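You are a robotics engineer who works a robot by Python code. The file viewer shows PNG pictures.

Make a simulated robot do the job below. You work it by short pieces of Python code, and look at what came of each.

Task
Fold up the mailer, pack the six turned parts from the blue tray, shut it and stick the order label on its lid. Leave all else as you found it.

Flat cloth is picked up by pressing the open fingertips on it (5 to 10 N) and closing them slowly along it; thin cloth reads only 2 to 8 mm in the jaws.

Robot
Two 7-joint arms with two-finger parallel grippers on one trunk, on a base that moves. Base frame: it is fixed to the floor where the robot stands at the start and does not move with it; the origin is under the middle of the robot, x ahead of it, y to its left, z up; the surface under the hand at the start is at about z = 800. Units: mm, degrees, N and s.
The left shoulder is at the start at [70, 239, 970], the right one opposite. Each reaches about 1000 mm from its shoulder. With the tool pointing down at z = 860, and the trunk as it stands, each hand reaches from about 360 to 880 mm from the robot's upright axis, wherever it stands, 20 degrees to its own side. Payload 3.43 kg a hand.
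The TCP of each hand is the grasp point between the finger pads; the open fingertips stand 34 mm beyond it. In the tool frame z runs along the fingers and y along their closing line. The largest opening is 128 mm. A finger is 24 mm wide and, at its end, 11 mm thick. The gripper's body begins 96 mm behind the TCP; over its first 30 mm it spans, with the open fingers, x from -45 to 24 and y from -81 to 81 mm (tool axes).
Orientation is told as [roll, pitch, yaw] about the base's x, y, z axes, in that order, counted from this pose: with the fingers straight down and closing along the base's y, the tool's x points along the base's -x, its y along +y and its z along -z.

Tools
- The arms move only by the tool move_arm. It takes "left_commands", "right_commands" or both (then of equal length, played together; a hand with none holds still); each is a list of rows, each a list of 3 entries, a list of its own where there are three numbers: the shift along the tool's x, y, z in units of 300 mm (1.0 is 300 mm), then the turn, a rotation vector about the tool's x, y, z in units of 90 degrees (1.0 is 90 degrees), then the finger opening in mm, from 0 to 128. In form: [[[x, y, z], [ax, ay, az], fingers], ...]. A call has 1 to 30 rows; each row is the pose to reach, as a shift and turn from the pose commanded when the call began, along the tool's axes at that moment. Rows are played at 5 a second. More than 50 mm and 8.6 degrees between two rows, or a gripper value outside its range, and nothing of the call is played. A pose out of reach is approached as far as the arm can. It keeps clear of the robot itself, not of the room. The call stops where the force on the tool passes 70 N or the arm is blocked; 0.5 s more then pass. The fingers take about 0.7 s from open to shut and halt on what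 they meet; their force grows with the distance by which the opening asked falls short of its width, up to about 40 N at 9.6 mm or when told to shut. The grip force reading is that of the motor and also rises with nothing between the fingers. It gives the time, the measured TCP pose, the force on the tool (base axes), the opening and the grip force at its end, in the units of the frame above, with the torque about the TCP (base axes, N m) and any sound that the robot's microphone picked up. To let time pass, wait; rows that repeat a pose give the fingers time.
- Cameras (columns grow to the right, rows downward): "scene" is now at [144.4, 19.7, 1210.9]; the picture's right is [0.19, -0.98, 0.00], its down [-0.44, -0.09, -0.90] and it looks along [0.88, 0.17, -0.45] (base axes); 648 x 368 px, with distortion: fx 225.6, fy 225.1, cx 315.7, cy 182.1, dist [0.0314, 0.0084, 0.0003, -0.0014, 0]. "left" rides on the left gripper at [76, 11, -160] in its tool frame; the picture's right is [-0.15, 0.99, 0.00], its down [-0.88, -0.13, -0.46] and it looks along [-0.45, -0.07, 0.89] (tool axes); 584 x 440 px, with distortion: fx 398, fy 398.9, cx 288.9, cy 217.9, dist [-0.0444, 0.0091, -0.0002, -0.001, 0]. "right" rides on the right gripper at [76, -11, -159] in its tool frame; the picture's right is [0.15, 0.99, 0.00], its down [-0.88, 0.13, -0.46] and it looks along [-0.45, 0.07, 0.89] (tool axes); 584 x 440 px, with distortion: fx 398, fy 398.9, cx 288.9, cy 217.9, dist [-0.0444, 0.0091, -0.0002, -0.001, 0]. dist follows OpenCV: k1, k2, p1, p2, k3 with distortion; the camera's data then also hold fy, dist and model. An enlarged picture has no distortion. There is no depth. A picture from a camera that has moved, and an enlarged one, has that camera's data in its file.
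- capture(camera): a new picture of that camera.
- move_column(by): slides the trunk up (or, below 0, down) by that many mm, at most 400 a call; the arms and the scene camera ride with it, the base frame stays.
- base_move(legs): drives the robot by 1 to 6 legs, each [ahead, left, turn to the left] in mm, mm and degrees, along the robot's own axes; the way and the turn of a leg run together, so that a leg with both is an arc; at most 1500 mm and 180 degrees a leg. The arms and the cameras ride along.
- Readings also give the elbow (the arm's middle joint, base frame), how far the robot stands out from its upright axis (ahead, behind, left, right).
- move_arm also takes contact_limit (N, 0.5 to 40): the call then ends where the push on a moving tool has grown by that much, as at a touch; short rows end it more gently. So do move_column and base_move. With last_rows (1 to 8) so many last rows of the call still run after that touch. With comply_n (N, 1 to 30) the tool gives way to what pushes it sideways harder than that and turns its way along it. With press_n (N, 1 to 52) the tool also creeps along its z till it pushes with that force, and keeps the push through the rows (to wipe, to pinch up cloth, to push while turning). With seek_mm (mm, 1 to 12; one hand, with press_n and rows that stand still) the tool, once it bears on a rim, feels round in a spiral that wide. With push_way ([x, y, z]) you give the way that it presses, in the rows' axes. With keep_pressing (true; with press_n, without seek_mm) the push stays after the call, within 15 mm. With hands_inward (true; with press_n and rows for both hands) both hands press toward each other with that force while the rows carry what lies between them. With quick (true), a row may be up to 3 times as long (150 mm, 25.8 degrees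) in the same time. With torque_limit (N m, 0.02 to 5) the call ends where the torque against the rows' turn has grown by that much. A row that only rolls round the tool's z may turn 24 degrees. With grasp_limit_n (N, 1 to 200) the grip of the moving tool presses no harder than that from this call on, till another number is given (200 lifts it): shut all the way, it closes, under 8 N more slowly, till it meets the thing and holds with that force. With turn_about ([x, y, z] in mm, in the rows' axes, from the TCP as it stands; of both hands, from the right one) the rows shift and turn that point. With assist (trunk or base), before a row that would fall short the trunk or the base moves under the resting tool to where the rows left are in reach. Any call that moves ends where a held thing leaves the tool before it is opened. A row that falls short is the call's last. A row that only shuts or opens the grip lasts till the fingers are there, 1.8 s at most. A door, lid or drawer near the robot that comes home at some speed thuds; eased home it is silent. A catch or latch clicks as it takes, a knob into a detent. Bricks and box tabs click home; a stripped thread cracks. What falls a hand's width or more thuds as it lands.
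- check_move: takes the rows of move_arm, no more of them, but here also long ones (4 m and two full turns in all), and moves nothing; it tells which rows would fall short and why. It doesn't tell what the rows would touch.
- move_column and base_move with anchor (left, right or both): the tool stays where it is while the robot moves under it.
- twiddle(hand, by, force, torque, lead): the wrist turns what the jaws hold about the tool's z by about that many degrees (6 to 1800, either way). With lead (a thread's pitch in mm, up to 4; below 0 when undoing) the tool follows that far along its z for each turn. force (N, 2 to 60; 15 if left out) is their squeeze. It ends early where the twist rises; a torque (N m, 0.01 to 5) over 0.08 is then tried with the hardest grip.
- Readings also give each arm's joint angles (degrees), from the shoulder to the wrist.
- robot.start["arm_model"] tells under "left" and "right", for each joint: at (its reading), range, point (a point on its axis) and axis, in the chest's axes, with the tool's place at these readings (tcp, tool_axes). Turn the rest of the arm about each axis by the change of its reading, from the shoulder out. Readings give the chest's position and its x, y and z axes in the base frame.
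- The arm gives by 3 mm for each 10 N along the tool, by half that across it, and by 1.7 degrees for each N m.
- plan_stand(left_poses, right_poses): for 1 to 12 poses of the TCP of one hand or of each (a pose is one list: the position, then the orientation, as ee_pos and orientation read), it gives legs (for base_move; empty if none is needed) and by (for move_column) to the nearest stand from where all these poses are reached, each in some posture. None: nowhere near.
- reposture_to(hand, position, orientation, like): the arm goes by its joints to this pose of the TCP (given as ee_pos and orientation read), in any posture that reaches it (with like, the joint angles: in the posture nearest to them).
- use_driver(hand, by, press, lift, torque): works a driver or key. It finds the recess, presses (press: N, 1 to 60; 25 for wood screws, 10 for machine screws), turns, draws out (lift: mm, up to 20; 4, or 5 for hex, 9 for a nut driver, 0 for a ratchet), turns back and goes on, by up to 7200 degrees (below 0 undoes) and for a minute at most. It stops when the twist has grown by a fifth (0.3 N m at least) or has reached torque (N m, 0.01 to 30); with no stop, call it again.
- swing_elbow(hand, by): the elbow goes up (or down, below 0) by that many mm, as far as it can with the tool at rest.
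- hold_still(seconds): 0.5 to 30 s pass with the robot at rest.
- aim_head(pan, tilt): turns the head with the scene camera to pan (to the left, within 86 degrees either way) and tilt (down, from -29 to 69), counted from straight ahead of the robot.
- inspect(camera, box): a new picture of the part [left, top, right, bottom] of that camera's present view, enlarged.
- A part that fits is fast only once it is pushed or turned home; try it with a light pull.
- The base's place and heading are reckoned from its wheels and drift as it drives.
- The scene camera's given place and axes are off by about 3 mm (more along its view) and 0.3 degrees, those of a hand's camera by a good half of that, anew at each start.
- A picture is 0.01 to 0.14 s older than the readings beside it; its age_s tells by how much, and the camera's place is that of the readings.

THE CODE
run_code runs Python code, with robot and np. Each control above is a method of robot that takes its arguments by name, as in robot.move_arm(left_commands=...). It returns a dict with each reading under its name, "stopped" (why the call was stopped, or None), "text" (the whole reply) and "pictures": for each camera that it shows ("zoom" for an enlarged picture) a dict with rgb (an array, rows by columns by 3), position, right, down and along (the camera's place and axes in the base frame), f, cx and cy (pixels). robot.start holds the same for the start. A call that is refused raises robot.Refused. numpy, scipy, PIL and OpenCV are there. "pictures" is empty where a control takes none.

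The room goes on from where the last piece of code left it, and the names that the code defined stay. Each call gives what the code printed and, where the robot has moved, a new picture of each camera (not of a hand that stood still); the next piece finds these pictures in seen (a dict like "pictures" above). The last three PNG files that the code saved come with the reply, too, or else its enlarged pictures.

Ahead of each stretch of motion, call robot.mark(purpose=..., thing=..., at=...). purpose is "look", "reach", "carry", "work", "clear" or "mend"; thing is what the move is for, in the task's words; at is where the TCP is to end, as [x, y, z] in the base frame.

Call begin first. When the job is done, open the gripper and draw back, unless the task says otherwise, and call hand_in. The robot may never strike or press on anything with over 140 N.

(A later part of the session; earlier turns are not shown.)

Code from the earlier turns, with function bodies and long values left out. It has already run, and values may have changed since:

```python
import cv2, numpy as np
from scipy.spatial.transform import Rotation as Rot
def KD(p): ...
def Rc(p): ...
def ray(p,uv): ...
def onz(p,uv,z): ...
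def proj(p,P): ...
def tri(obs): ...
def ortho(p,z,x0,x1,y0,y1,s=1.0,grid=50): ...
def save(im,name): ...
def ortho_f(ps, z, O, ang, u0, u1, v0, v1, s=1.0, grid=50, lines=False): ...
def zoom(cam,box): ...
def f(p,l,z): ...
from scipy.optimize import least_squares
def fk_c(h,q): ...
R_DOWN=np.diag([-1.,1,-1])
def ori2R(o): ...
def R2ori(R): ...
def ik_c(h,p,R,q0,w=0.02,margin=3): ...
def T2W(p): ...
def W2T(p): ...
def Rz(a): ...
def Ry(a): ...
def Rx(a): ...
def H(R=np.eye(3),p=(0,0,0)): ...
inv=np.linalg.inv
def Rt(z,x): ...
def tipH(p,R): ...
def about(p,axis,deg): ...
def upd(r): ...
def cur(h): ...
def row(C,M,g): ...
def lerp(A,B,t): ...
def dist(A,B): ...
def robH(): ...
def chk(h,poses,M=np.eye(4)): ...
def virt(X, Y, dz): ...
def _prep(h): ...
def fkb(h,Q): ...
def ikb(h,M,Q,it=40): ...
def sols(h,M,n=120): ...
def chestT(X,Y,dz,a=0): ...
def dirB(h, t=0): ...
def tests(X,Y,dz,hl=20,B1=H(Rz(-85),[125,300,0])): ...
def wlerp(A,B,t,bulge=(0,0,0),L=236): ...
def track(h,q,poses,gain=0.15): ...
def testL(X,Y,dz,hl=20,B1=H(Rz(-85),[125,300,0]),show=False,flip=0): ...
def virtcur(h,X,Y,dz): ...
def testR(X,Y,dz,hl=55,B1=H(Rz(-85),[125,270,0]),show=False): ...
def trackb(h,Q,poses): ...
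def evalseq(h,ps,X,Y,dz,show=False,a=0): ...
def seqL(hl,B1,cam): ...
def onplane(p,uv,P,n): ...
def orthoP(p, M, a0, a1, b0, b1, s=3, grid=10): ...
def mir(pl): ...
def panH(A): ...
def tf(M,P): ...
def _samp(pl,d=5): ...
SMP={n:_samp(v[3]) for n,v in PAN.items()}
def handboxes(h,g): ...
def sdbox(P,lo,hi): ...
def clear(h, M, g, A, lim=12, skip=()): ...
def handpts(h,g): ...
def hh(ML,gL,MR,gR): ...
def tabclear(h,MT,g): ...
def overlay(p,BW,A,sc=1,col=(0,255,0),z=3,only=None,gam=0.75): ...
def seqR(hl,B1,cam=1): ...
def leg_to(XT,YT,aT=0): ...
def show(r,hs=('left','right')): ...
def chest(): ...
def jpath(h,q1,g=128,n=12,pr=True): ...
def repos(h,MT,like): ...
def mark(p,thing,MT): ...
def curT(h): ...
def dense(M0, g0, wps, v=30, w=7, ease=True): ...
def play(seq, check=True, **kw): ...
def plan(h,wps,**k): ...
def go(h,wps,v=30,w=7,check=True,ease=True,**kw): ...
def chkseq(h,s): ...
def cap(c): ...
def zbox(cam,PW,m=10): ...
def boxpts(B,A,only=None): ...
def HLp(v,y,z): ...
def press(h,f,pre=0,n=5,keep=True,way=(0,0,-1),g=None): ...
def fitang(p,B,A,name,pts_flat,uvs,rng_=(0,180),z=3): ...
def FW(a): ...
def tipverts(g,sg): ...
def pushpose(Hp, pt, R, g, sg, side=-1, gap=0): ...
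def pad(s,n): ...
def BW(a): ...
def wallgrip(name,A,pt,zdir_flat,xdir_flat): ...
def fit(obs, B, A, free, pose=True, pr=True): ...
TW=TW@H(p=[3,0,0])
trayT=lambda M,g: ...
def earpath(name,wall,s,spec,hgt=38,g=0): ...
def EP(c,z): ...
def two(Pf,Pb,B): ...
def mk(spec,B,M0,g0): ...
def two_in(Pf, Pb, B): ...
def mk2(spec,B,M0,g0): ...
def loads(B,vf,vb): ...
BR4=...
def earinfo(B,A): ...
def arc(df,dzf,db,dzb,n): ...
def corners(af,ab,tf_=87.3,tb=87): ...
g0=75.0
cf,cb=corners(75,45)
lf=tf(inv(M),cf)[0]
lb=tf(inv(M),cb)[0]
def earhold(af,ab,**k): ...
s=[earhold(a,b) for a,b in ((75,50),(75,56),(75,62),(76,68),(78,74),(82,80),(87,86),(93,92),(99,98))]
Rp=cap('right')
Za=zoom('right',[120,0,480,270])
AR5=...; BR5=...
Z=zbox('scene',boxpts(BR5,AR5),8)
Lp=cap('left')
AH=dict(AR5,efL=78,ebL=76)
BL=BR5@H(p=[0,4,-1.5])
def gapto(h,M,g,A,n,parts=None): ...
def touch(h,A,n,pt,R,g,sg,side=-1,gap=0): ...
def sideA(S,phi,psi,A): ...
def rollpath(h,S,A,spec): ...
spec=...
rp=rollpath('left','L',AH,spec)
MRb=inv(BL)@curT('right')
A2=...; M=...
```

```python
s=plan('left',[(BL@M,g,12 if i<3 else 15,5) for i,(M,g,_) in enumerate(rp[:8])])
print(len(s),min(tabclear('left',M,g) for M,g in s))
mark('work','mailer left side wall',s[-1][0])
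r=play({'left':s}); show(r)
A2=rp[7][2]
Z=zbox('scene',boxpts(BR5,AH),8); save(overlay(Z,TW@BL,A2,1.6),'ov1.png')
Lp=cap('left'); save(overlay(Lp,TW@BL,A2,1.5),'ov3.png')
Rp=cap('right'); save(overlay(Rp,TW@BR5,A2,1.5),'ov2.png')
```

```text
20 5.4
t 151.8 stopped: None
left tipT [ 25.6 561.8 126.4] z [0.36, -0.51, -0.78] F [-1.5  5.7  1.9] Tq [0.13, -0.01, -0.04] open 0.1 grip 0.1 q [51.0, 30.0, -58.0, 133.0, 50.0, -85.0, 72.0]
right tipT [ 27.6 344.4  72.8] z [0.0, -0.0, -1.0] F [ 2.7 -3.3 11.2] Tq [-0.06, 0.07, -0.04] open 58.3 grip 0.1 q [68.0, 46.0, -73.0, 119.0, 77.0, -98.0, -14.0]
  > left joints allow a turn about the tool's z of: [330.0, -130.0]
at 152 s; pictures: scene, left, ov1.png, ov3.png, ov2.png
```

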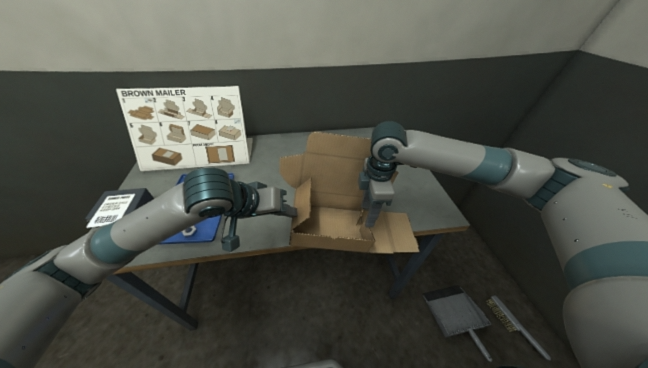

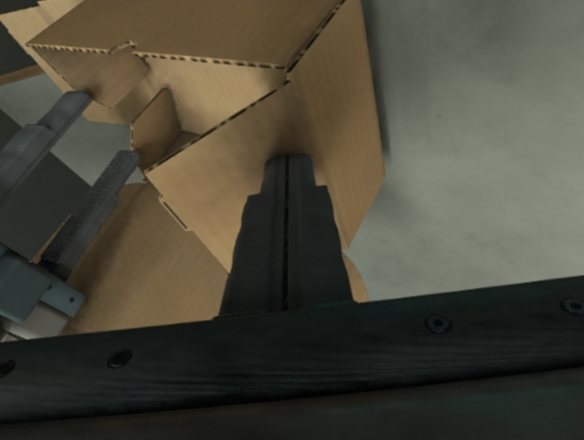

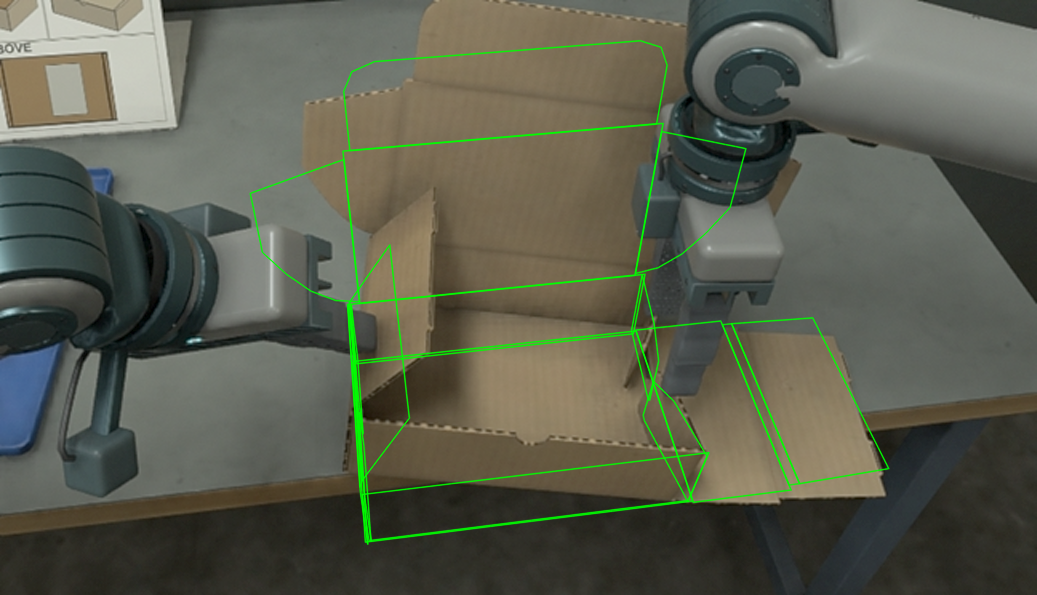

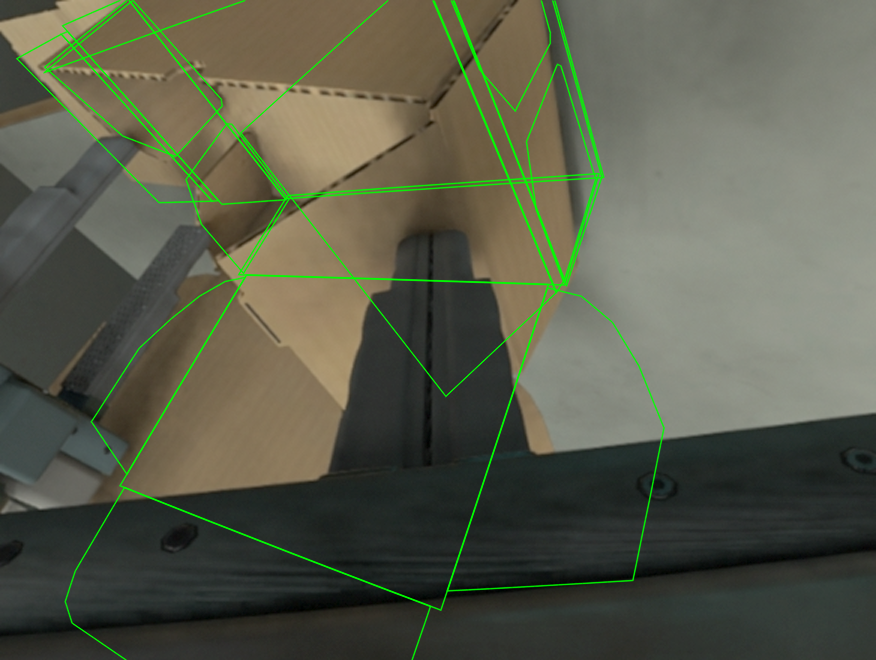

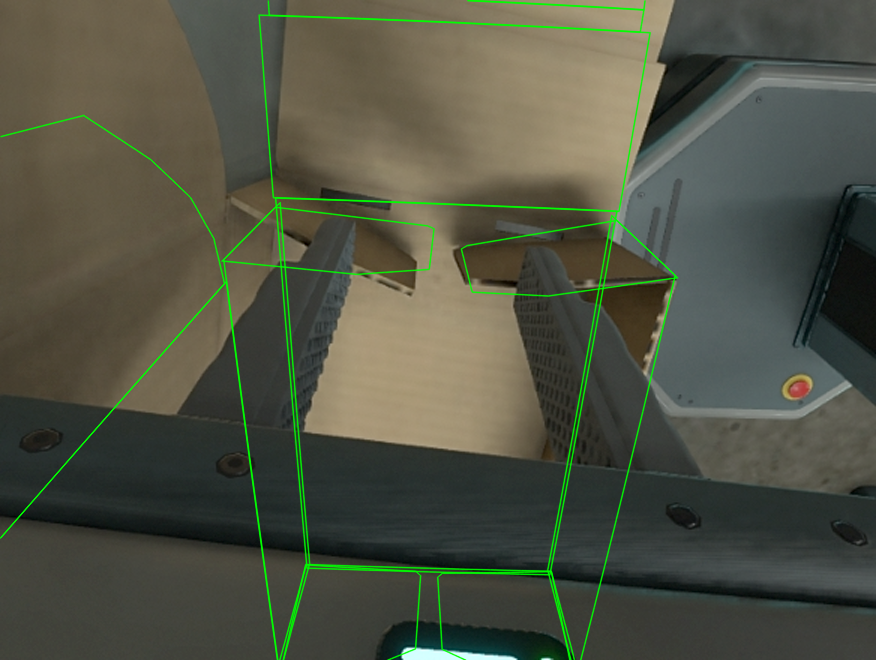

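```python
Zl=zoom('left',[0,0,420,300]); save(np.clip((Zl['rgb']/255.)**0.7*255,0,255).astype(np.uint8),'a.png')
Zs=zoom('scene',[270,160,400,260]); save(cv2.resize(np.clip((Zs['rgb']/255.)**0.7*255,0,255).astype(np.uint8),None,fx=1.6,fy=1.6,interpolation=cv2.INTER_CUBIC),'b.png')
Zl2=zoom('left',[230,0,400,128]); save(np.clip((Zl2['rgb']/255.)**0.6*255,0,255).astype(np.uint8),'c.png')
```

```text
at 152 s; pictures: a.png, b.png, c.png
```

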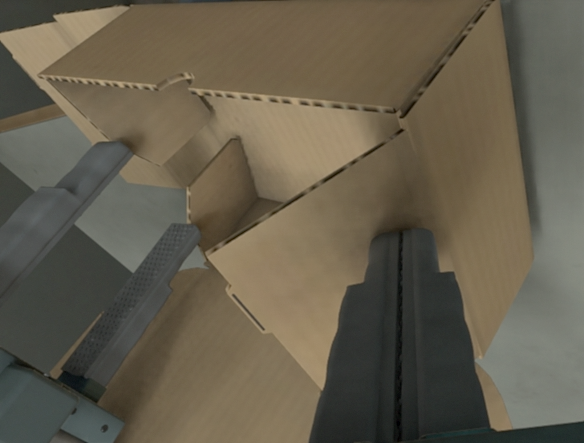

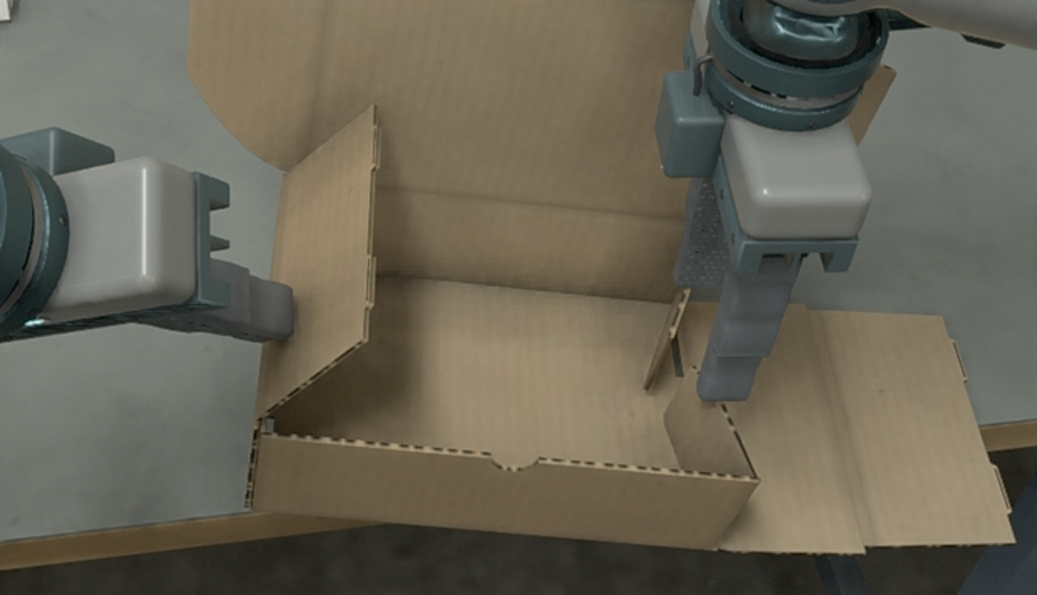

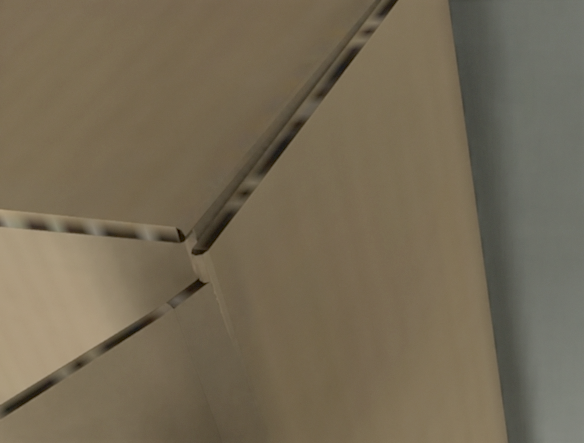

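```python
def fit6(obs,B,A,free,tie={},pr=True,wz=0.3):
    def unpack(x):
        Bn=B@H(Rot.from_euler('zxy',x[3:6],degrees=True).as_matrix(),x[:3]); An=dict(A); An.update({k:x[6+i] for i,k in enumerate(free)})
        for k,j in tie.items(): An[k]=An[j]
        return Bn,An
    def res(x):
        Bn,An=unpack(x); Hs=panH(An); o=[]
        for p,n,pt,uv in obs:
            P=tf(TW@Bn@Hs[n],pt); o.append((proj(p,P)[0]-uv)*np.linalg.norm(P[0]-p['position'])/p['f'])
        return np.r_[np.concatenate(o),wz*x[2],wz*x[4:6]]
    s=least_squares(res,np.r_[np.zeros(6),[A.get(k,0) for k in free]]); Bn,An=unpack(s.x)
    if pr: print('B',Bn[:3,3],'rpy',R2ori(Bn[:3,:3]@R_DOWN),{k:round(float(An[k]),1) for k in free},'res mm',np.round(s.fun[:-3],1))
    return Bn,An
k=1/1.6
oS=[(Zs,'f',(-76.5,114.5,0),np.array([253,510])*k),(Zs,'f',(-76.5,-114.5,0),np.array([718,550])*k),(Zs,'f',(-148,114.5,1.5),np.array([262,434])*k),(Zs,'f',(-148,-114.5,1.5),np.array([758,480])*k),
    (Zs,'iL',(-70.5,267.5,1.5),np.array([365,342])*k),(Zs,'iL',(70.5,267.5,1.5),np.array([374,105])*k),(Zs,'iR',(70.5,-267.5,3),np.array([942,316])*k),(Zs,'iR',(-70.5,-267.5,3),np.array([1014,542])*k),(Zs,'oL',(-77.5,190,1.5),np.array([258,418])*k),(Zs,'oL',(77.5,190,1.5),np.array([284,172])*k)]
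oL=[(Zl,'f',(-148,114.5,1.5),(396,112)),(Zl,'f',(-148,-114.5,1.5),(41,76)),(Zl,'iL',(-70.5,267.5,1.5),(207,254)),(Zl,'oL',(77.5,117,0),(534,258)),(Zl,'oL',(77.5,190,0),(481,357)),(Zl,'oL',(-77.5,190,1.5),(402,116)),(Zl,'iL',(-73.5,198,1.5),(403,129)),(Zl,'iR',(-70.5,-267.5,3),(0,33))]
B0_=H(Rz(-11),[43,455,0])
Bs_,As_=fit6(oS,B0_,dict(A2,f=86,oL=90,sL=22,iL=22),['f','oL','sL'],{'iL':'sL'})
Bl_,Al_=fit6(oL,B0_,dict(A2,f=86,oL=90,sL=22,iL=22),['f','oL','sL','iL'])
print(tf(inv(Bl_)@curT('left'),tipverts(0,0)))
```

```text
B [ 43.5 456.2  20. ] rpy [ 5.3 -0.5 -9.3] {'f': 84.9, 'oL': 89.9, 'sL': 18.4} res mm [ 2.6 -1.4 -0.6 -5.5 -1.2  2.3  0.3 -2.3 -0.9 -1.2  1.3  0.4  0.1  2.3 -1.   2.  -1.4  3.7  0.7  0.9]
B [ 39.5 455.7  17.3] rpy [ 5.5 -0.8 -8.8] {'f': 88.2, 'oL': 91.9, 'sL': -4.0, 'iL': 35.9} res mm [ 2.8 -2.7 -4.5  5.2  2.9 -1.2 -1.8  0.2  0.  -0.9  0.4 -1.9 -2.3  2.6  3.  -2.8]
[[-19.5 105.3 109.4]
 [-16.6 123.   98.5]
 [-40.1 102.6  99.5]
 [-37.2 120.3  88.6]]
at 152 s; pictures: none, as the robot has not moved
```

```python
Bs_,As_=fit6(oS,B0_,dict(A2,f=86,oL=90,sL=22,iL=22,oR=5),['f','oL','sL','oR'],{'iL':'sL'},wz=0.02)
Bl_,Al_=fit6(oL,B0_,dict(A2,f=86,oL=90,sL=22,iL=22,oR=5),['f','oL','sL','oR'],{'iL':'sL'},wz=0.02)
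for B_,A_ in ((Bs_,As_),(Bl_,Al_)):
    print('corners',tf(B_,[(-76.5,117,0),(76.5,117,0),(-76.5,-117,0),(76.5,-117,0)]).round(1).tolist())
    print('tip in inner wall frame',tf(inv(B_@panH(A_)['iL'])@curT('left'),tipverts(0,0)).round(1).tolist())
Rp=cap('right')
oR=[(Rp,'ebR',(131,-186,1.5),(275,195)),(Rp,'ebR',(82,-186,1.5),(278,176)),(Rp,'ebR',(146.5,-114.5,1.5),(155,132)),(Rp,'efR',(-82,-186,1.5),(303,166)),(Rp,'efR',(-130,-186,1.5),(311,190)),(Rp,'efR',(-146.5,-114.5,1.5),(450,185)),(Rp,'base',(55.5,-110.8,3),(214,128)),(Rp,'base',(24.7,-110.8,3),(261,136)),(Rp,'base',(-24.7,-110.8,3),(331,150)),(Rp,'base',(-55.5,-110.8,3),(375,158)),(Rp,'oR',(-77.5,-190,3),(443,42))]
Br_,Ar_=fit6(oR,Bs_,dict(As_,ebR=105,efR=90),['f','b','efR','ebR','oR'],wz=0.02)
earinfo(Br_,Ar_)
save(overlay(Zs,TW@Bs_,dict(As_,b=Ar_['b'],ebR=Ar_['ebR'],efR=Ar_['efR']),1.6),'ov1.png')
r=upd(robot.hold_still(seconds=0.5)); show(r)
```

```text
B [ 40.4 458.5  20.7] rpy [ 7.5 -0.  -8.9] {'f': 86.6, 'oL': 88.9, 'sL': 18.1, 'oR': 6.1} res mm [ 0.9 -0.6 -2.6 -1.1  0.3  0.3  0.7 -0.4  0.1 -2.1  1.4 -0.6  0.1  0.3  0.8  0.2 -1.5  3.5 -0.1  0.4]
B [ 38.4 457.8  15.2] rpy [ 7.6 -0.6 -8.6] {'f': 89.0, 'oL': 88.9, 'sL': 16.2, 'oR': 6.0} res mm [ 0.5 -1.8  0.8  0.6  1.  -0.3 -0.8  0.7  1.8  0.5  1.1 -1.6 -3.8  2.6 -0.5 -0.6]
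corners [[-17.2, 585.0, 35.9], [133.9, 561.3, 36.0], [-53.2, 355.8, 5.3], [98.0, 332.1, 5.4]]
tip in inner wall frame [[-21.8, 220.7, -1.7], [-18.8, 201.4, -9.3], [-42.2, 214.3, 6.6], [-39.2, 195.0, -1.0]]
corners [[-20.0, 583.9, 29.9], [131.2, 561.0, 31.5], [-54.4, 354.5, -1.2], [96.9, 331.7, 0.5]]
tip in inner wall frame [[-18.2, 224.3, -4.5], [-15.2, 205.5, -13.3], [-38.8, 217.5, 3.2], [-35.8, 198.6, -5.6]]
B [ 39.2 453.3  12.7] rpy [ 6.9  0.8 -8.3] {'f': 87.0, 'b': 91.4, 'efR': 104.3, 'ebR': 112.1, 'oR': 4.3} res mm [ 0.3  0.2 -1.6 -1.1 -0.3  0.2  0.6  1.1  0.5 -1.2 -0.4  0.4  0.5  0.3 -0.5  0.4  0.6 -0.2  0.4 -0.1 -0.   0. ]
front [[-36.1, -103.2, 71.2], [-10.2, -96.8, 58.6]] back [[31.8, -97.0, 67.9], [9.0, -87.6, 54.4]]
[[-26.2, -91.0, 71.2], [-36.7, -91.4, 71.1], [-25.4, -113.8, 74.0], [-35.9, -114.2, 73.9]] [[32.0, -88.9, 72.0], [42.5, -88.5, 72.1], [32.8, -111.7, 74.7], [43.3, -111.3, 74.9]]
t 152.3 stopped: None
left tipT [ 26.  561.9 126.4] z [0.36, -0.51, -0.78] F [-0.4  5.3  1.6] Tq [0.12, 0.02, 0.02] open 0.1 grip 0.1 q [51.0, 30.0, -58.0, 133.0, 50.0, -85.0, 72.0]
right tipT [ 27.5 344.3  72.8] z [-0.0, -0.0, -1.0] F [ 2.7 -3.1 10.1] Tq [-0.07, 0.11, -0.04] open 58.3 grip 0.0 q [68.0, 46.0, -73.0, 119.0, 77.0, -98.0, -14.0]
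at 152 s; pictures: scene, ov1.png
```

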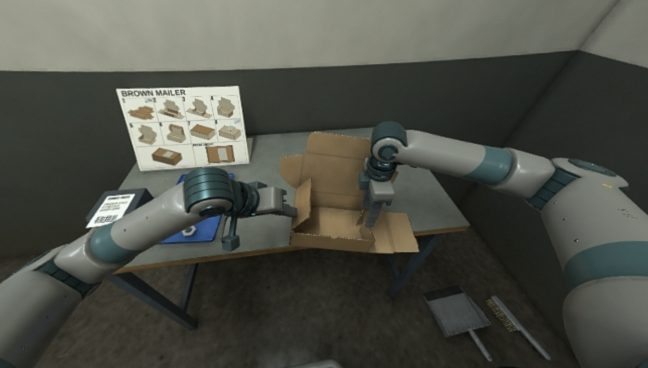

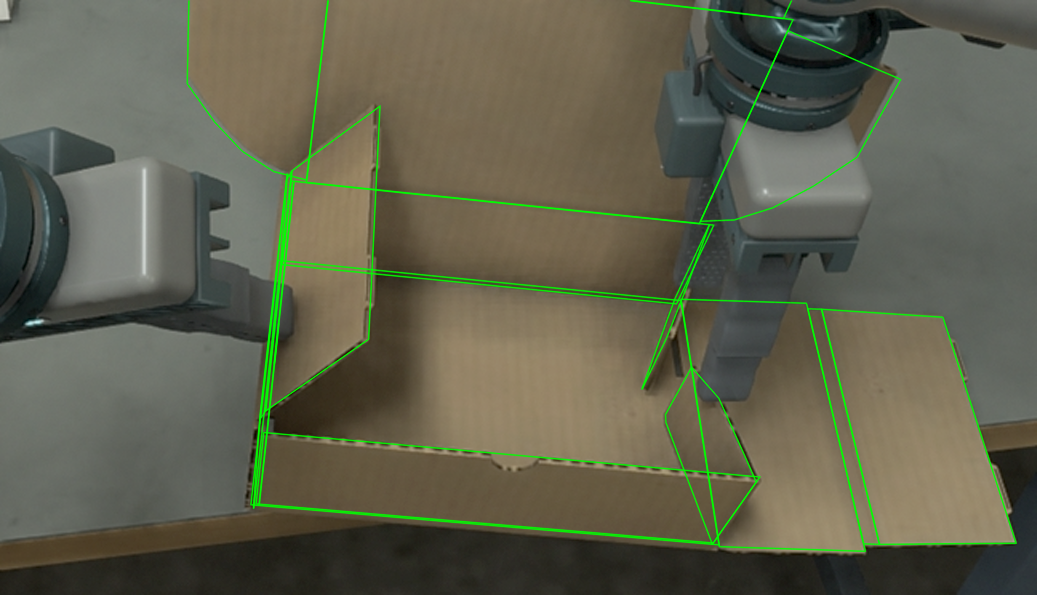

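```python
piv=tf(Bl_,[0,-117,0])[0]; hd0=np.degrees(np.arctan2(Bl_[1,0],Bl_[0,0]))
Bq=H(Rz(hd0),np.r_[piv[:2],-0.8])@H(p=[0,117,0]); print(Bq[:3,3],hd0)
def tiltB(t): return Bq@about([0,-117,0],[1,0,0],t)
AH=dict(AH,f=87.5,b=88.5,efL=90,ebL=90,efR=100,ebR=100)
def SA(phi,psi,S='L',sh=0.55): return dict(AH,**{'o'+S:phi,'s'+S:psi*sh,'i'+S:psi*(1-sh)})
ML=curT('left'); cv_=np.array([11.5,-10.5,34]); 
print('contact now',tf(inv(tiltB(7.6)@panH(SA(89,33))['iL'])@ML,cv_),tf(inv(tiltB(7.6)@panH(SA(89,33))['iL'])@ML,tipverts(0,0)).round(1).tolist())
Rend=(Bq@H(Rt(dirB(0,86),[-1,0,0])))[:3,:3]; 
def stick(t,phi,psi,r_,pen,k,g,v=-38):
    R=lerp(H(ML[:3,:3]),H(Rend),k)[:3,:3]; P=tf(tiltB(t)@panH(SA(phi,psi))['iL'],[v,198+r_,pen])[0]
    return H(R,P-R@(cv_-[0,g/2,0])),g
st=[(7.6,89,33,20,2.5,0,0),(5,89,40,20,2.3,.1,0),(2.5,89,48,20,2.1,.22,0),(0,89,58,20,1.8,.4,0),(0,89,76,20,1.2,.72,0),(0,89,93,20,0.6,.97,0),(0,89,80,23,0.3,1,4),(0,89,74,36,0.3,1,16),(0,89,76,52,0.3,1,30),(0,89,86,56,0.3,1,46)]
wp=[stick(*a) for a in st]
for (M,g),a in zip(wp,st):
    Mb=inv(tiltB(a[0]))@M; print(np.round(M[:3,3]+34*M[:3,2],1),np.round(Mb[:3,3]+34*Mb[:3,2]),clear('left',Mb,g,SA(a[1],a[2]),8),hh(M,g,curT('right'),58))
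print(ML[:3,3]+34*ML[:3,2]); print(chk('left',[M for M,g in wp],TW))
```

```text
[ 38.8 458.8  -0.8] -8.595411730380915
contact now [[-39.8 217.4   2.5]] [[-19.3, 224.3, -5.4], [-16.3, 205.4, -14.1], [-39.8, 217.4, 2.5], [-36.7, 198.5, -6.2]]
[ 27.7 561.3 126.9] [-26. 115.  98.] [('sL', 'tip+', 5.7), ('iL', 'tip-', -1.9)] 173
[ 28.2 564.7 115.6] [-26. 112.  97.] [('sL', 'tip+', 5.3), ('iL', 'tip-', -1.8)] 169
[ 28.5 567.3 104.2] [-26. 110.  95.] [('sL', 'tip+', 4.7), ('iL', 'tip-', -1.7)] 163
[ 28.8 569.1  91.9] [-26. 108.  93.] [('sL', 'tip+', 4.0), ('iL', 'tip-', -1.6)] 152
[ 28.2 565.8  86. ] [-26. 104.  87.] [('oL', 'tip+', 7.7), ('sL', 'tip+', 1.3), ('iL', 'tip-', -1.3)] 126
[ 27.9 564.2  79.8] [-27. 103.  81.] [('efL', 'tip+', 7.1), ('oL', 'tip+', 5.4), ('sL', 'tip+', -1.6), ('iL', 'tip+', -1.6)] 108
[ 27.9 564.6  85.9] [-27. 103.  87.] [('sL', 'tip+', 4.1), ('iL', 'tip-', 0.2)] 106
[ 27.1 559.2  92.3] [-27.  98.  93.] [('iL', 'tip-', -0.1)] 101
[ 25.8 550.4  95.2] [-27.  89.  96.] [('iL', 'tip-', 0.1)] 92
[ 26.  552.   86.1] [-27.  90.  87.] [('sL', 'tip+', 4.6), ('iL', 'tip-', -0.3)] 94
[ 26.  561.9 126.4]
every row is in reach
at 152 s; pictures: scene
```

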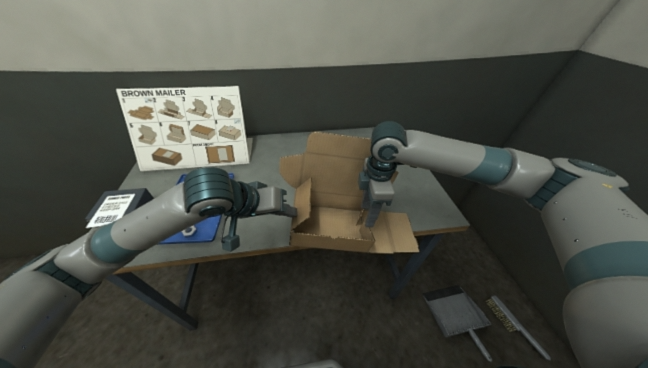

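```python
wp=[stick(*a,v=-39.5) for a in st[1:5]]
mark('work','mailer left inner wall',wp[-1][0])
r=go('left',wp,v=7,w=4); show(r)
A2=SA(89,76)
Zs=zoom('scene',[270,160,400,260]); save(overlay(Zs,TW@Bq,A2,1.6),'ov1.png')
Lp=cap('left'); save(overlay(Lp,TW@Bq,A2,1.5),'ov3.png')
Rp=cap('right'); save(overlay(Rp,TW@Bq,A2,1.5),'ov2.png')
```

```text
t 154.5 stopped: None
left tipT [ 25.  562.1  89.1] z [0.16, -0.17, -0.97] F [-1.9  1.3  7.5] Tq [-0.05, 0.11, -0.07] open 0.6 grip 0.0 q [62.0, 20.0, -68.0, 119.0, 62.0, -102.0, 78.0]
right tipT [ 26.4 343.9  70.2] z [0.0, 0.0, -1.0] F [ 1.6 -0.1  6.5] Tq [-0.01, 0.08, -0.09] open 57.8 grip 0.1 q [68.0, 46.0, -73.0, 119.0, 77.0, -97.0, -14.0]
  > left joints allow a turn about the tool's z of: [260.0, -100.0]
at 154 s; pictures: scene, left, ov1.png, ov3.png, ov2.png
```

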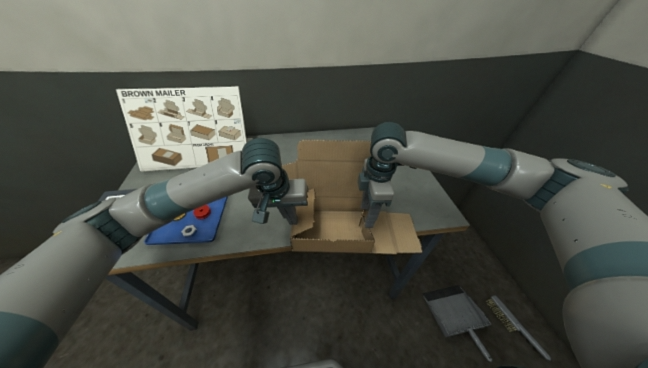

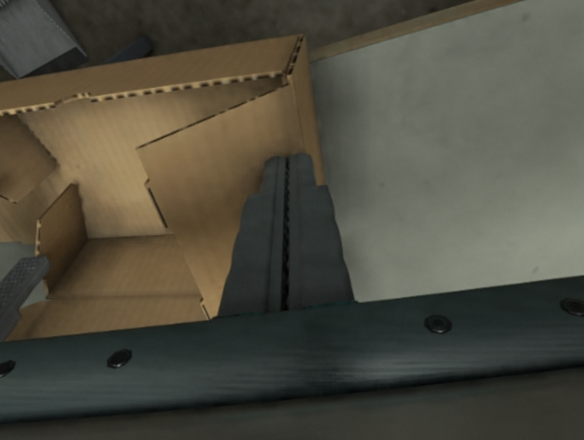

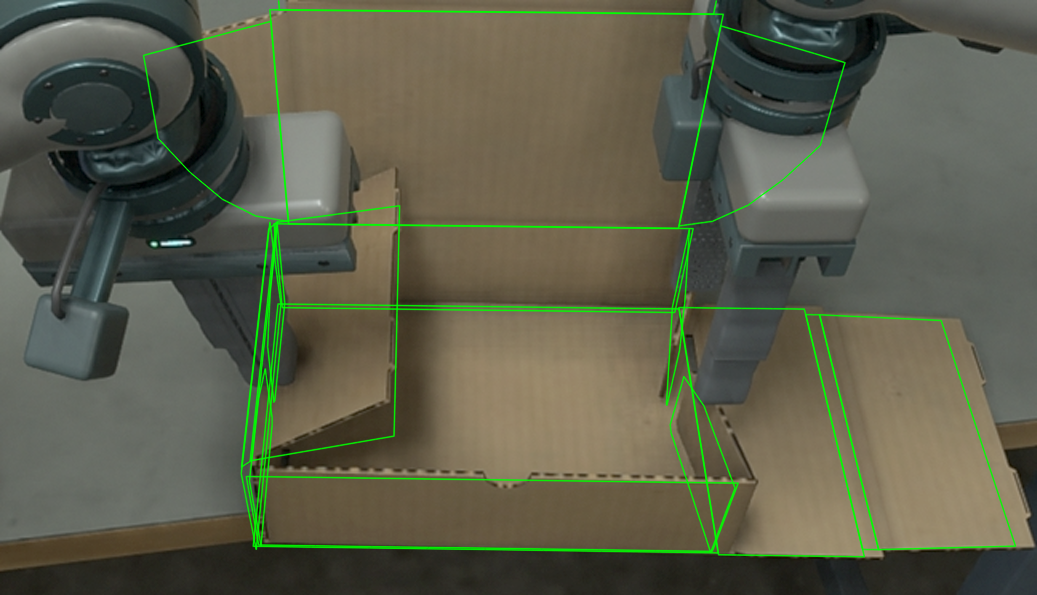

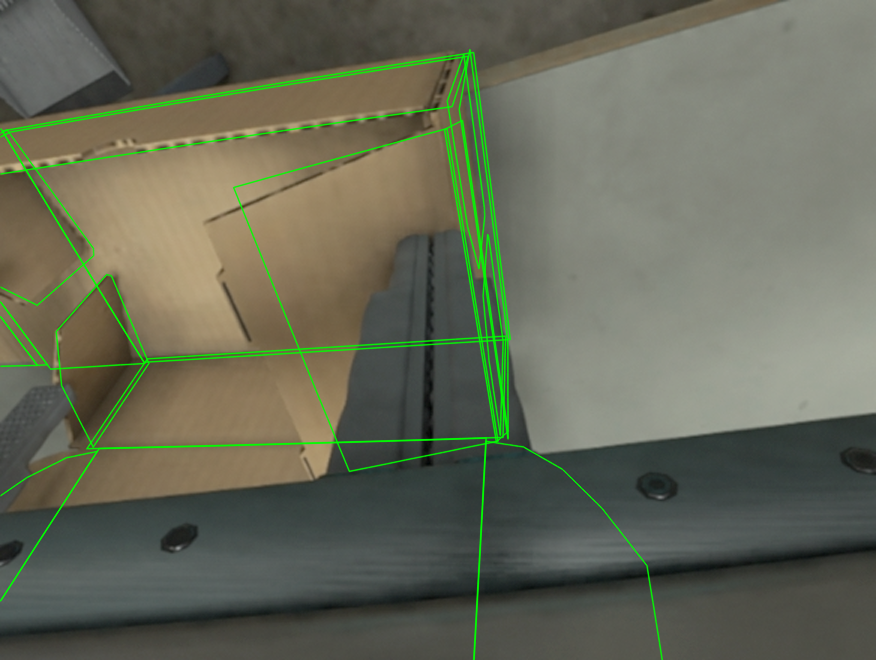

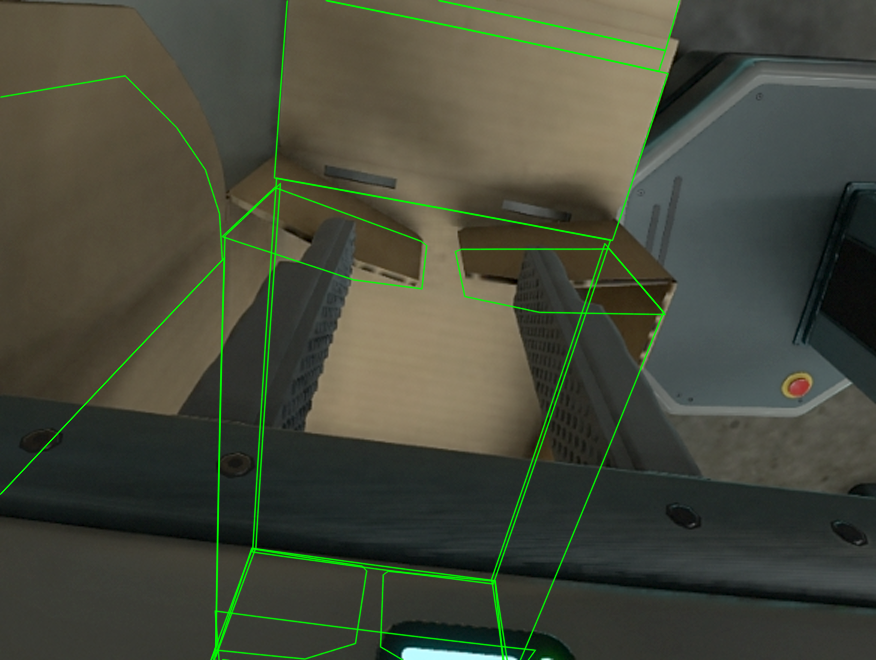

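```python
Zl=zoom('left',[0,20,400,330]); save(np.clip((Zl['rgb']/255.)**0.7*255,0,255).astype(np.uint8),'a.png')
Zl2=zoom('left',[220,20,380,200]); save(np.clip((Zl2['rgb']/255.)**0.7*255,0,255).astype(np.uint8),'c.png')
oL=[(Lp,'f',(-76.5,114.5,0),(302,35)),(Lp,'f',(-148,114.5,1.5),(285,74)),(Lp,'f',(-148,11,1.5),(91,99)),(Lp,'iL',(-70.5,267.5,1.5),(137,148)),(Lp,'iL',(70.5,267.5,1.5),(210,319)),(Lp,'iL',(-73.5,198,1.5),(280,87)),(Lp,'base',(76.5,-114.5,3),(88,238))]
Bl_,Al_=fit6(oL,Bq,SA(89,57),['f','oL','sL'],{'iL':'sL'},wz=1)
print('tip in inner wall frame',tf(inv(Bl_@panH(Al_)['iL'])@curT('left'),tipverts(0,0)).round(1).tolist())
oR=[(Rp,'ebR',(131,-186,1.5),(279,190)),(Rp,'ebR',(82,-186,1.5),(283,160)),(Rp,'ebR',(146.5,-114.5,1.5),(155,129)),(Rp,'efR',(-82,-186,1.5),(306,155)),(Rp,'efR',(-130,-186,1.5),(311,185)),(Rp,'efR',(-146.5,-114.5,1.5),(450,189)),(Rp,'base',(55.5,-110.8,3),(216,114)),(Rp,'base',(24.7,-110.8,3),(264,123)),(Rp,'base',(-24.7,-110.8,3),(335,137)),(Rp,'base',(-55.5,-110.8,3),(380,145)),(Rp,'oR',(-77.5,-190,3),(452,27))]
Br_,Ar_=fit6(oR,Bq,dict(SA(89,57),ebR=105,efR=100),['f','b','efR','ebR'],wz=1)
earinfo(Br_,Ar_)
```

```text
B [ 35.6 450.7  -0.7] rpy [-0.1  1.4 -9.8] {'f': 86.9, 'oL': 92.3, 'sL': 34.0} res mm [-1.4  0.2  0.9 -0.1  1.2 -0.6 -2.1 -4.8  3.9  2.2 -1.7  4.2 -0.7 -0.9]
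tip in inner wall frame [[-20.4, 213.3, -6.1], [-20.2, 192.7, -10.4], [-42.9, 212.0, -1.4], [-42.7, 191.5, -5.7]]
B [ 37.6 446.2  -0.8] rpy [-0.3 -0.  -9. ] {'f': 88.5, 'b': 90.7, 'efR': 104.9, 'ebR': 110.6} res mm [ 0.  -1.  -2.1 -0.4 -0.4  1.2  0.5  0.5  0.7 -0.6 -0.3 -1.1  0.5  0.  -0.5 -0.   0.7  0.1  0.   0.6  0.8  0.5]
front [[-34.2, -102.8, 70.1], [-8.8, -96.2, 56.7]] back [[32.2, -98.1, 68.5], [8.9, -89.3, 55.2]]
[[-24.6, -92.9, 70.6], [-35.1, -93.3, 70.6], [-23.6, -115.8, 70.4], [-34.1, -116.3, 70.4]] [[33.6, -90.3, 70.7], [44.0, -89.8, 70.7], [34.6, -113.3, 70.5], [45.1, -112.8, 70.5]]
at 154 s; pictures: a.png, c.png
```

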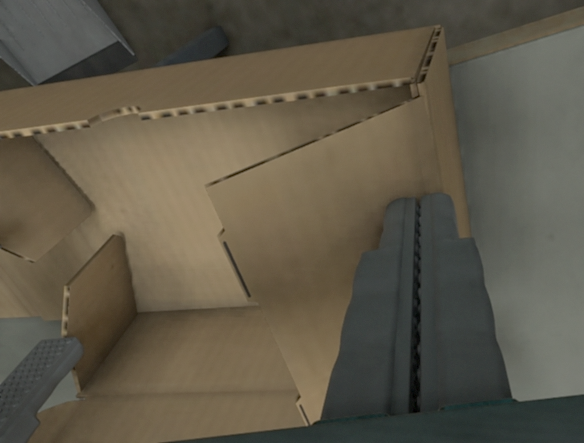

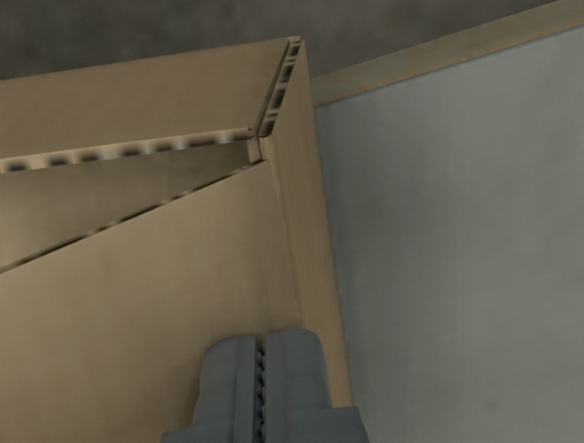

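```python
Bq=H(Rz(-9.3),[36,450.5,-0.8]); ML=curT('left')
Rend=(Bq@H(Rt(dirB(0,87),[-1,0,0])))[:3,:3]
print('contact now',tf(inv(Bq@panH(SA(91,63))['iL'])@ML,cv_))
st=[(0,89,48,15,0,.05,0,-42),(0,80,43,16,-.5,.1,0,-42),(0,68,42,24,-1,.2,0,-36),(0,66,42,48,-1,.35,0,-18),(0,79,44,48,0,.5,0,-17),(0,89,50,48,0.5,.65,8,-17),(0,90,68,48,0.5,.85,30,-17),(0,90,86,48,0.3,1,52,-17)]
wp=[stick(*a) for a in st]
for (M,g),a in zip(wp,st):
    Mb=inv(Bq)@M; print(np.round(Mb[:3,3]+34*Mb[:3,2]),clear('left',Mb,g,SA(a[1],a[2]),8),hh(M,g,curT('right'),58))
mark('mend','mailer left inner wall',wp[3][0])
r=go('left',wp[:4],v=10,w=4); show(r)
A2=SA(66,42)
Zs=zoom('scene',[260,160,400,260]); save(overlay(Zs,TW@Bq,A2,1.6),'ov1.png')
Lp=cap('left'); save(overlay(Lp,TW@Bq,A2,1.5),'ov3.png')
```

```text
contact now [[-40.4 213.5  -0.1]]
[-31. 115.  94.] [('iL', 'tip-', 0.1)] 131
[-31. 131.  96.] [('iL', 'tip-', 0.7)] 146
[-25. 149. 101.] [('iL', 'tip-', 0.7)] 161
[ -7. 145. 123.] [('iL', 'tip-', 1.0)] 153
[ -6. 115. 123.] [('iL', 'tip-', 0.4)] 120
[ -5.  94. 114.] [('iL', 'tip-', 0.2)] 95
[ -5.  94. 100.] [('iL', 'tip-', 0.3)] 91
[ -6. 100.  85.] [('iL', 'tip-', 0.1)] 95
t 157.4 stopped: None
left tipT [ 54.3 597.  118.4] z [0.13, -0.11, -0.99] F [-0.2 -0.6 -0.5] Tq [0.03, -0.02, 0.01] open 0.6 grip 0.0 q [72.0, 24.0, -73.0, 114.0, 72.0, -98.0, 76.0]
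right tipT [ 26.6 343.9  70.2] z [0.0, 0.0, -1.0] F [ 0.9 -1.2  8. ] Tq [0.02, 0.04, -0.03] open 57.8 grip 0.1 q [68.0, 46.0, -73.0, 119.0, 77.0, -97.0, -14.0]
  > left joints allow a turn about the tool's z of: [250.0, -100.0]
at 157 s; pictures: scene, left, ov1.png, ov3.png
```

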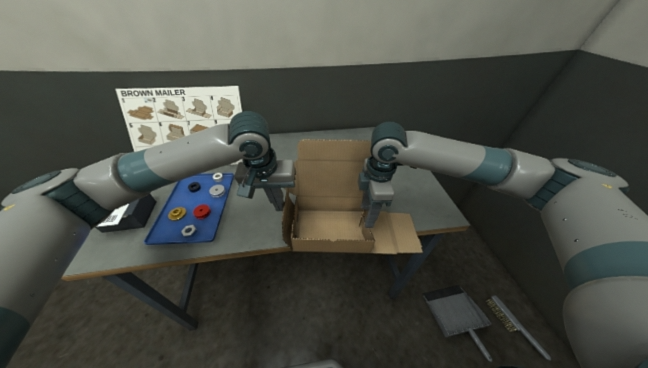

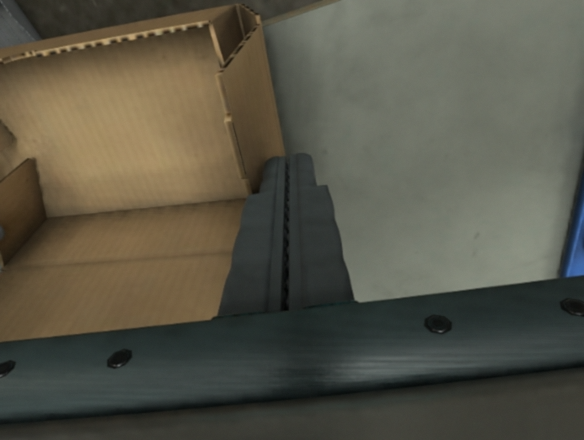

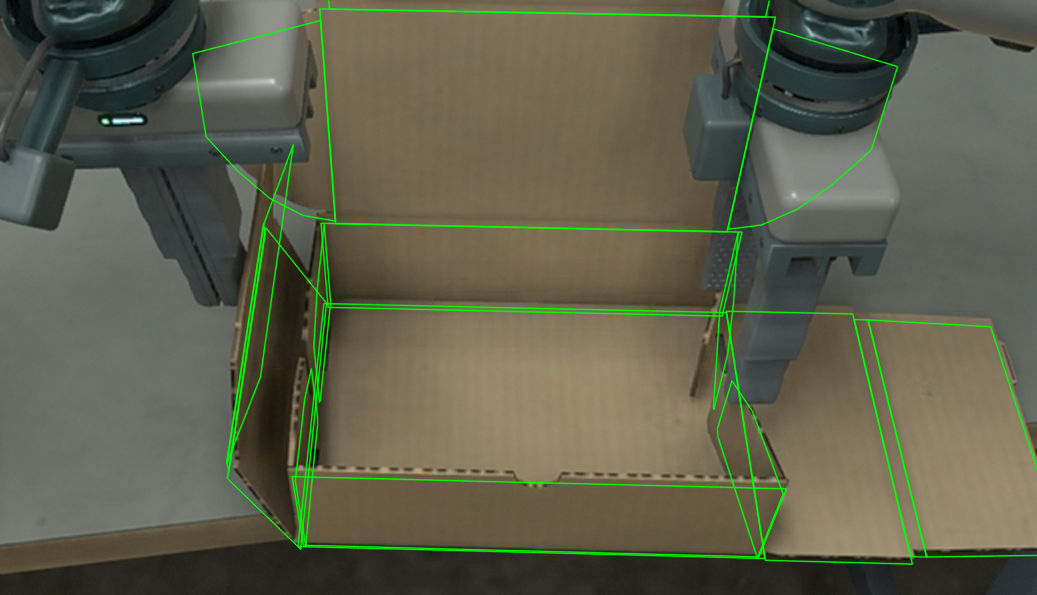

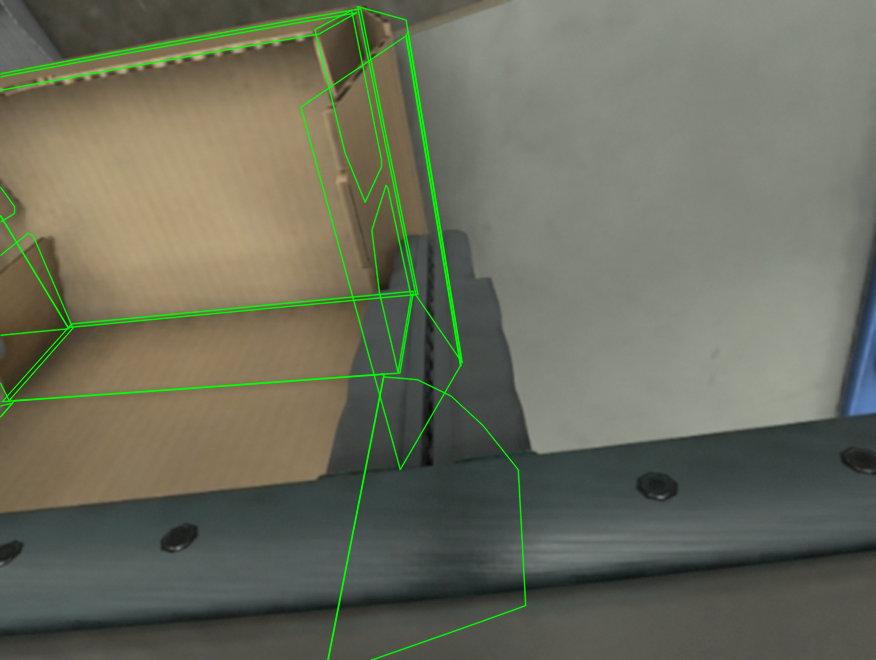

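```python
oL=[(Lp,'f',(-76.5,114.5,0),(236,4)),(Lp,'f',(-148,114.5,1.5),(209,23)),(Lp,'f',(-148,11,1.5),(32,54)),(Lp,'iL',(-70.5,267.5,1.5),(223,66)),(Lp,'oL',(-77.5,190,1.5),(259,17)),(Lp,'base',(76.5,-114.5,3),(47,218))]
Bl_,Al_=fit6(oL,Bq,SA(70,27),['f','oL','sL'],{'iL':'sL'},wz=3)
ML=curT('left'); c=tf(inv(Bq@panH(Al_)['iL'])@ML,cv_)[0]; print('contact',c)
r0=c[1]-198; v0=c[0]
st=[(0,79,29,r0,0,.15,0,v0),(0,88,34,r0,0.3,.3,0,v0),(0,90,50,r0,0.5,.55,10,v0),(0,90,68,r0+1,0.5,.8,30,v0),(0,90,86,r0+2,0.3,1,50,v0)]
wp=[stick(*a) for a in st]
for (M,g),a in zip(wp,st):
    Mb=inv(Bq)@M; print(np.round(Mb[:3,3]+34*Mb[:3,2]),clear('left',Mb,g,SA(a[1],a[2]),8))
mark('work','mailer left inner wall',wp[-1][0])
r=go('left',wp,v=8,w=4); show(r)
A2=SA(90,86)
Zs=zoom('scene',[260,160,400,260]); save(overlay(Zs,TW@Bq,A2,1.6),'ov1.png')
Lp=cap('left'); save(overlay(Lp,TW@Bq,A2,1.5),'ov3.png')
Rp=cap('right'); save(overlay(Rp,TW@Br_,Ar_,1.5),'ov2.png')
```

```text
B [ 36.2 448.8  -0.7] rpy [ 0.3 -0.1 -9.1] {'f': 88.4, 'oL': 70.2, 'sL': 12.1} res mm [-2.  -0.1 -0.9 -0.5  3.  -0.8  0.3  1.9 -0.1 -1.3 -0.5  0.2]
contact [-17.1 238.8   4.4]
[ -6. 130. 121.] [('iL', 'tip-', 0.1)]
[ -6. 107. 118.] [('iL', 'tip-', 0.1)]
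[ -6.  98. 109.] [('iL', 'tip-', 0.0)]
[-6. 99. 98.] [('iL', 'tip-', 0.3)]
[ -6. 104.  85.] [('iL', 'tip-', 0.1)]
t 160.0 stopped: None
left tipT [ 47.3 555.1  83.7] z [0.05, -0.0, -1.0] F [-1.8 -1.   2.5] Tq [-0.08, 0.14, -0.05] open 49.7 grip 0.2 q [73.0, 15.0, -79.0, 105.0, 73.0, -100.0, 77.0]
right tipT [ 26.5 343.8  70.2] z [0.0, 0.0, -1.0] F [1.7 0.3 7.6] Tq [0.03, 0.04, -0.04] open 57.8 grip 0.0 q [68.0, 46.0, -73.0, 119.0, 76.0, -97.0, -14.0]
  > left joints allow a turn about the tool's z of: [250.0, -100.0]
at 160 s; pictures: scene, left, ov1.png, ov3.png, ov2.png
```

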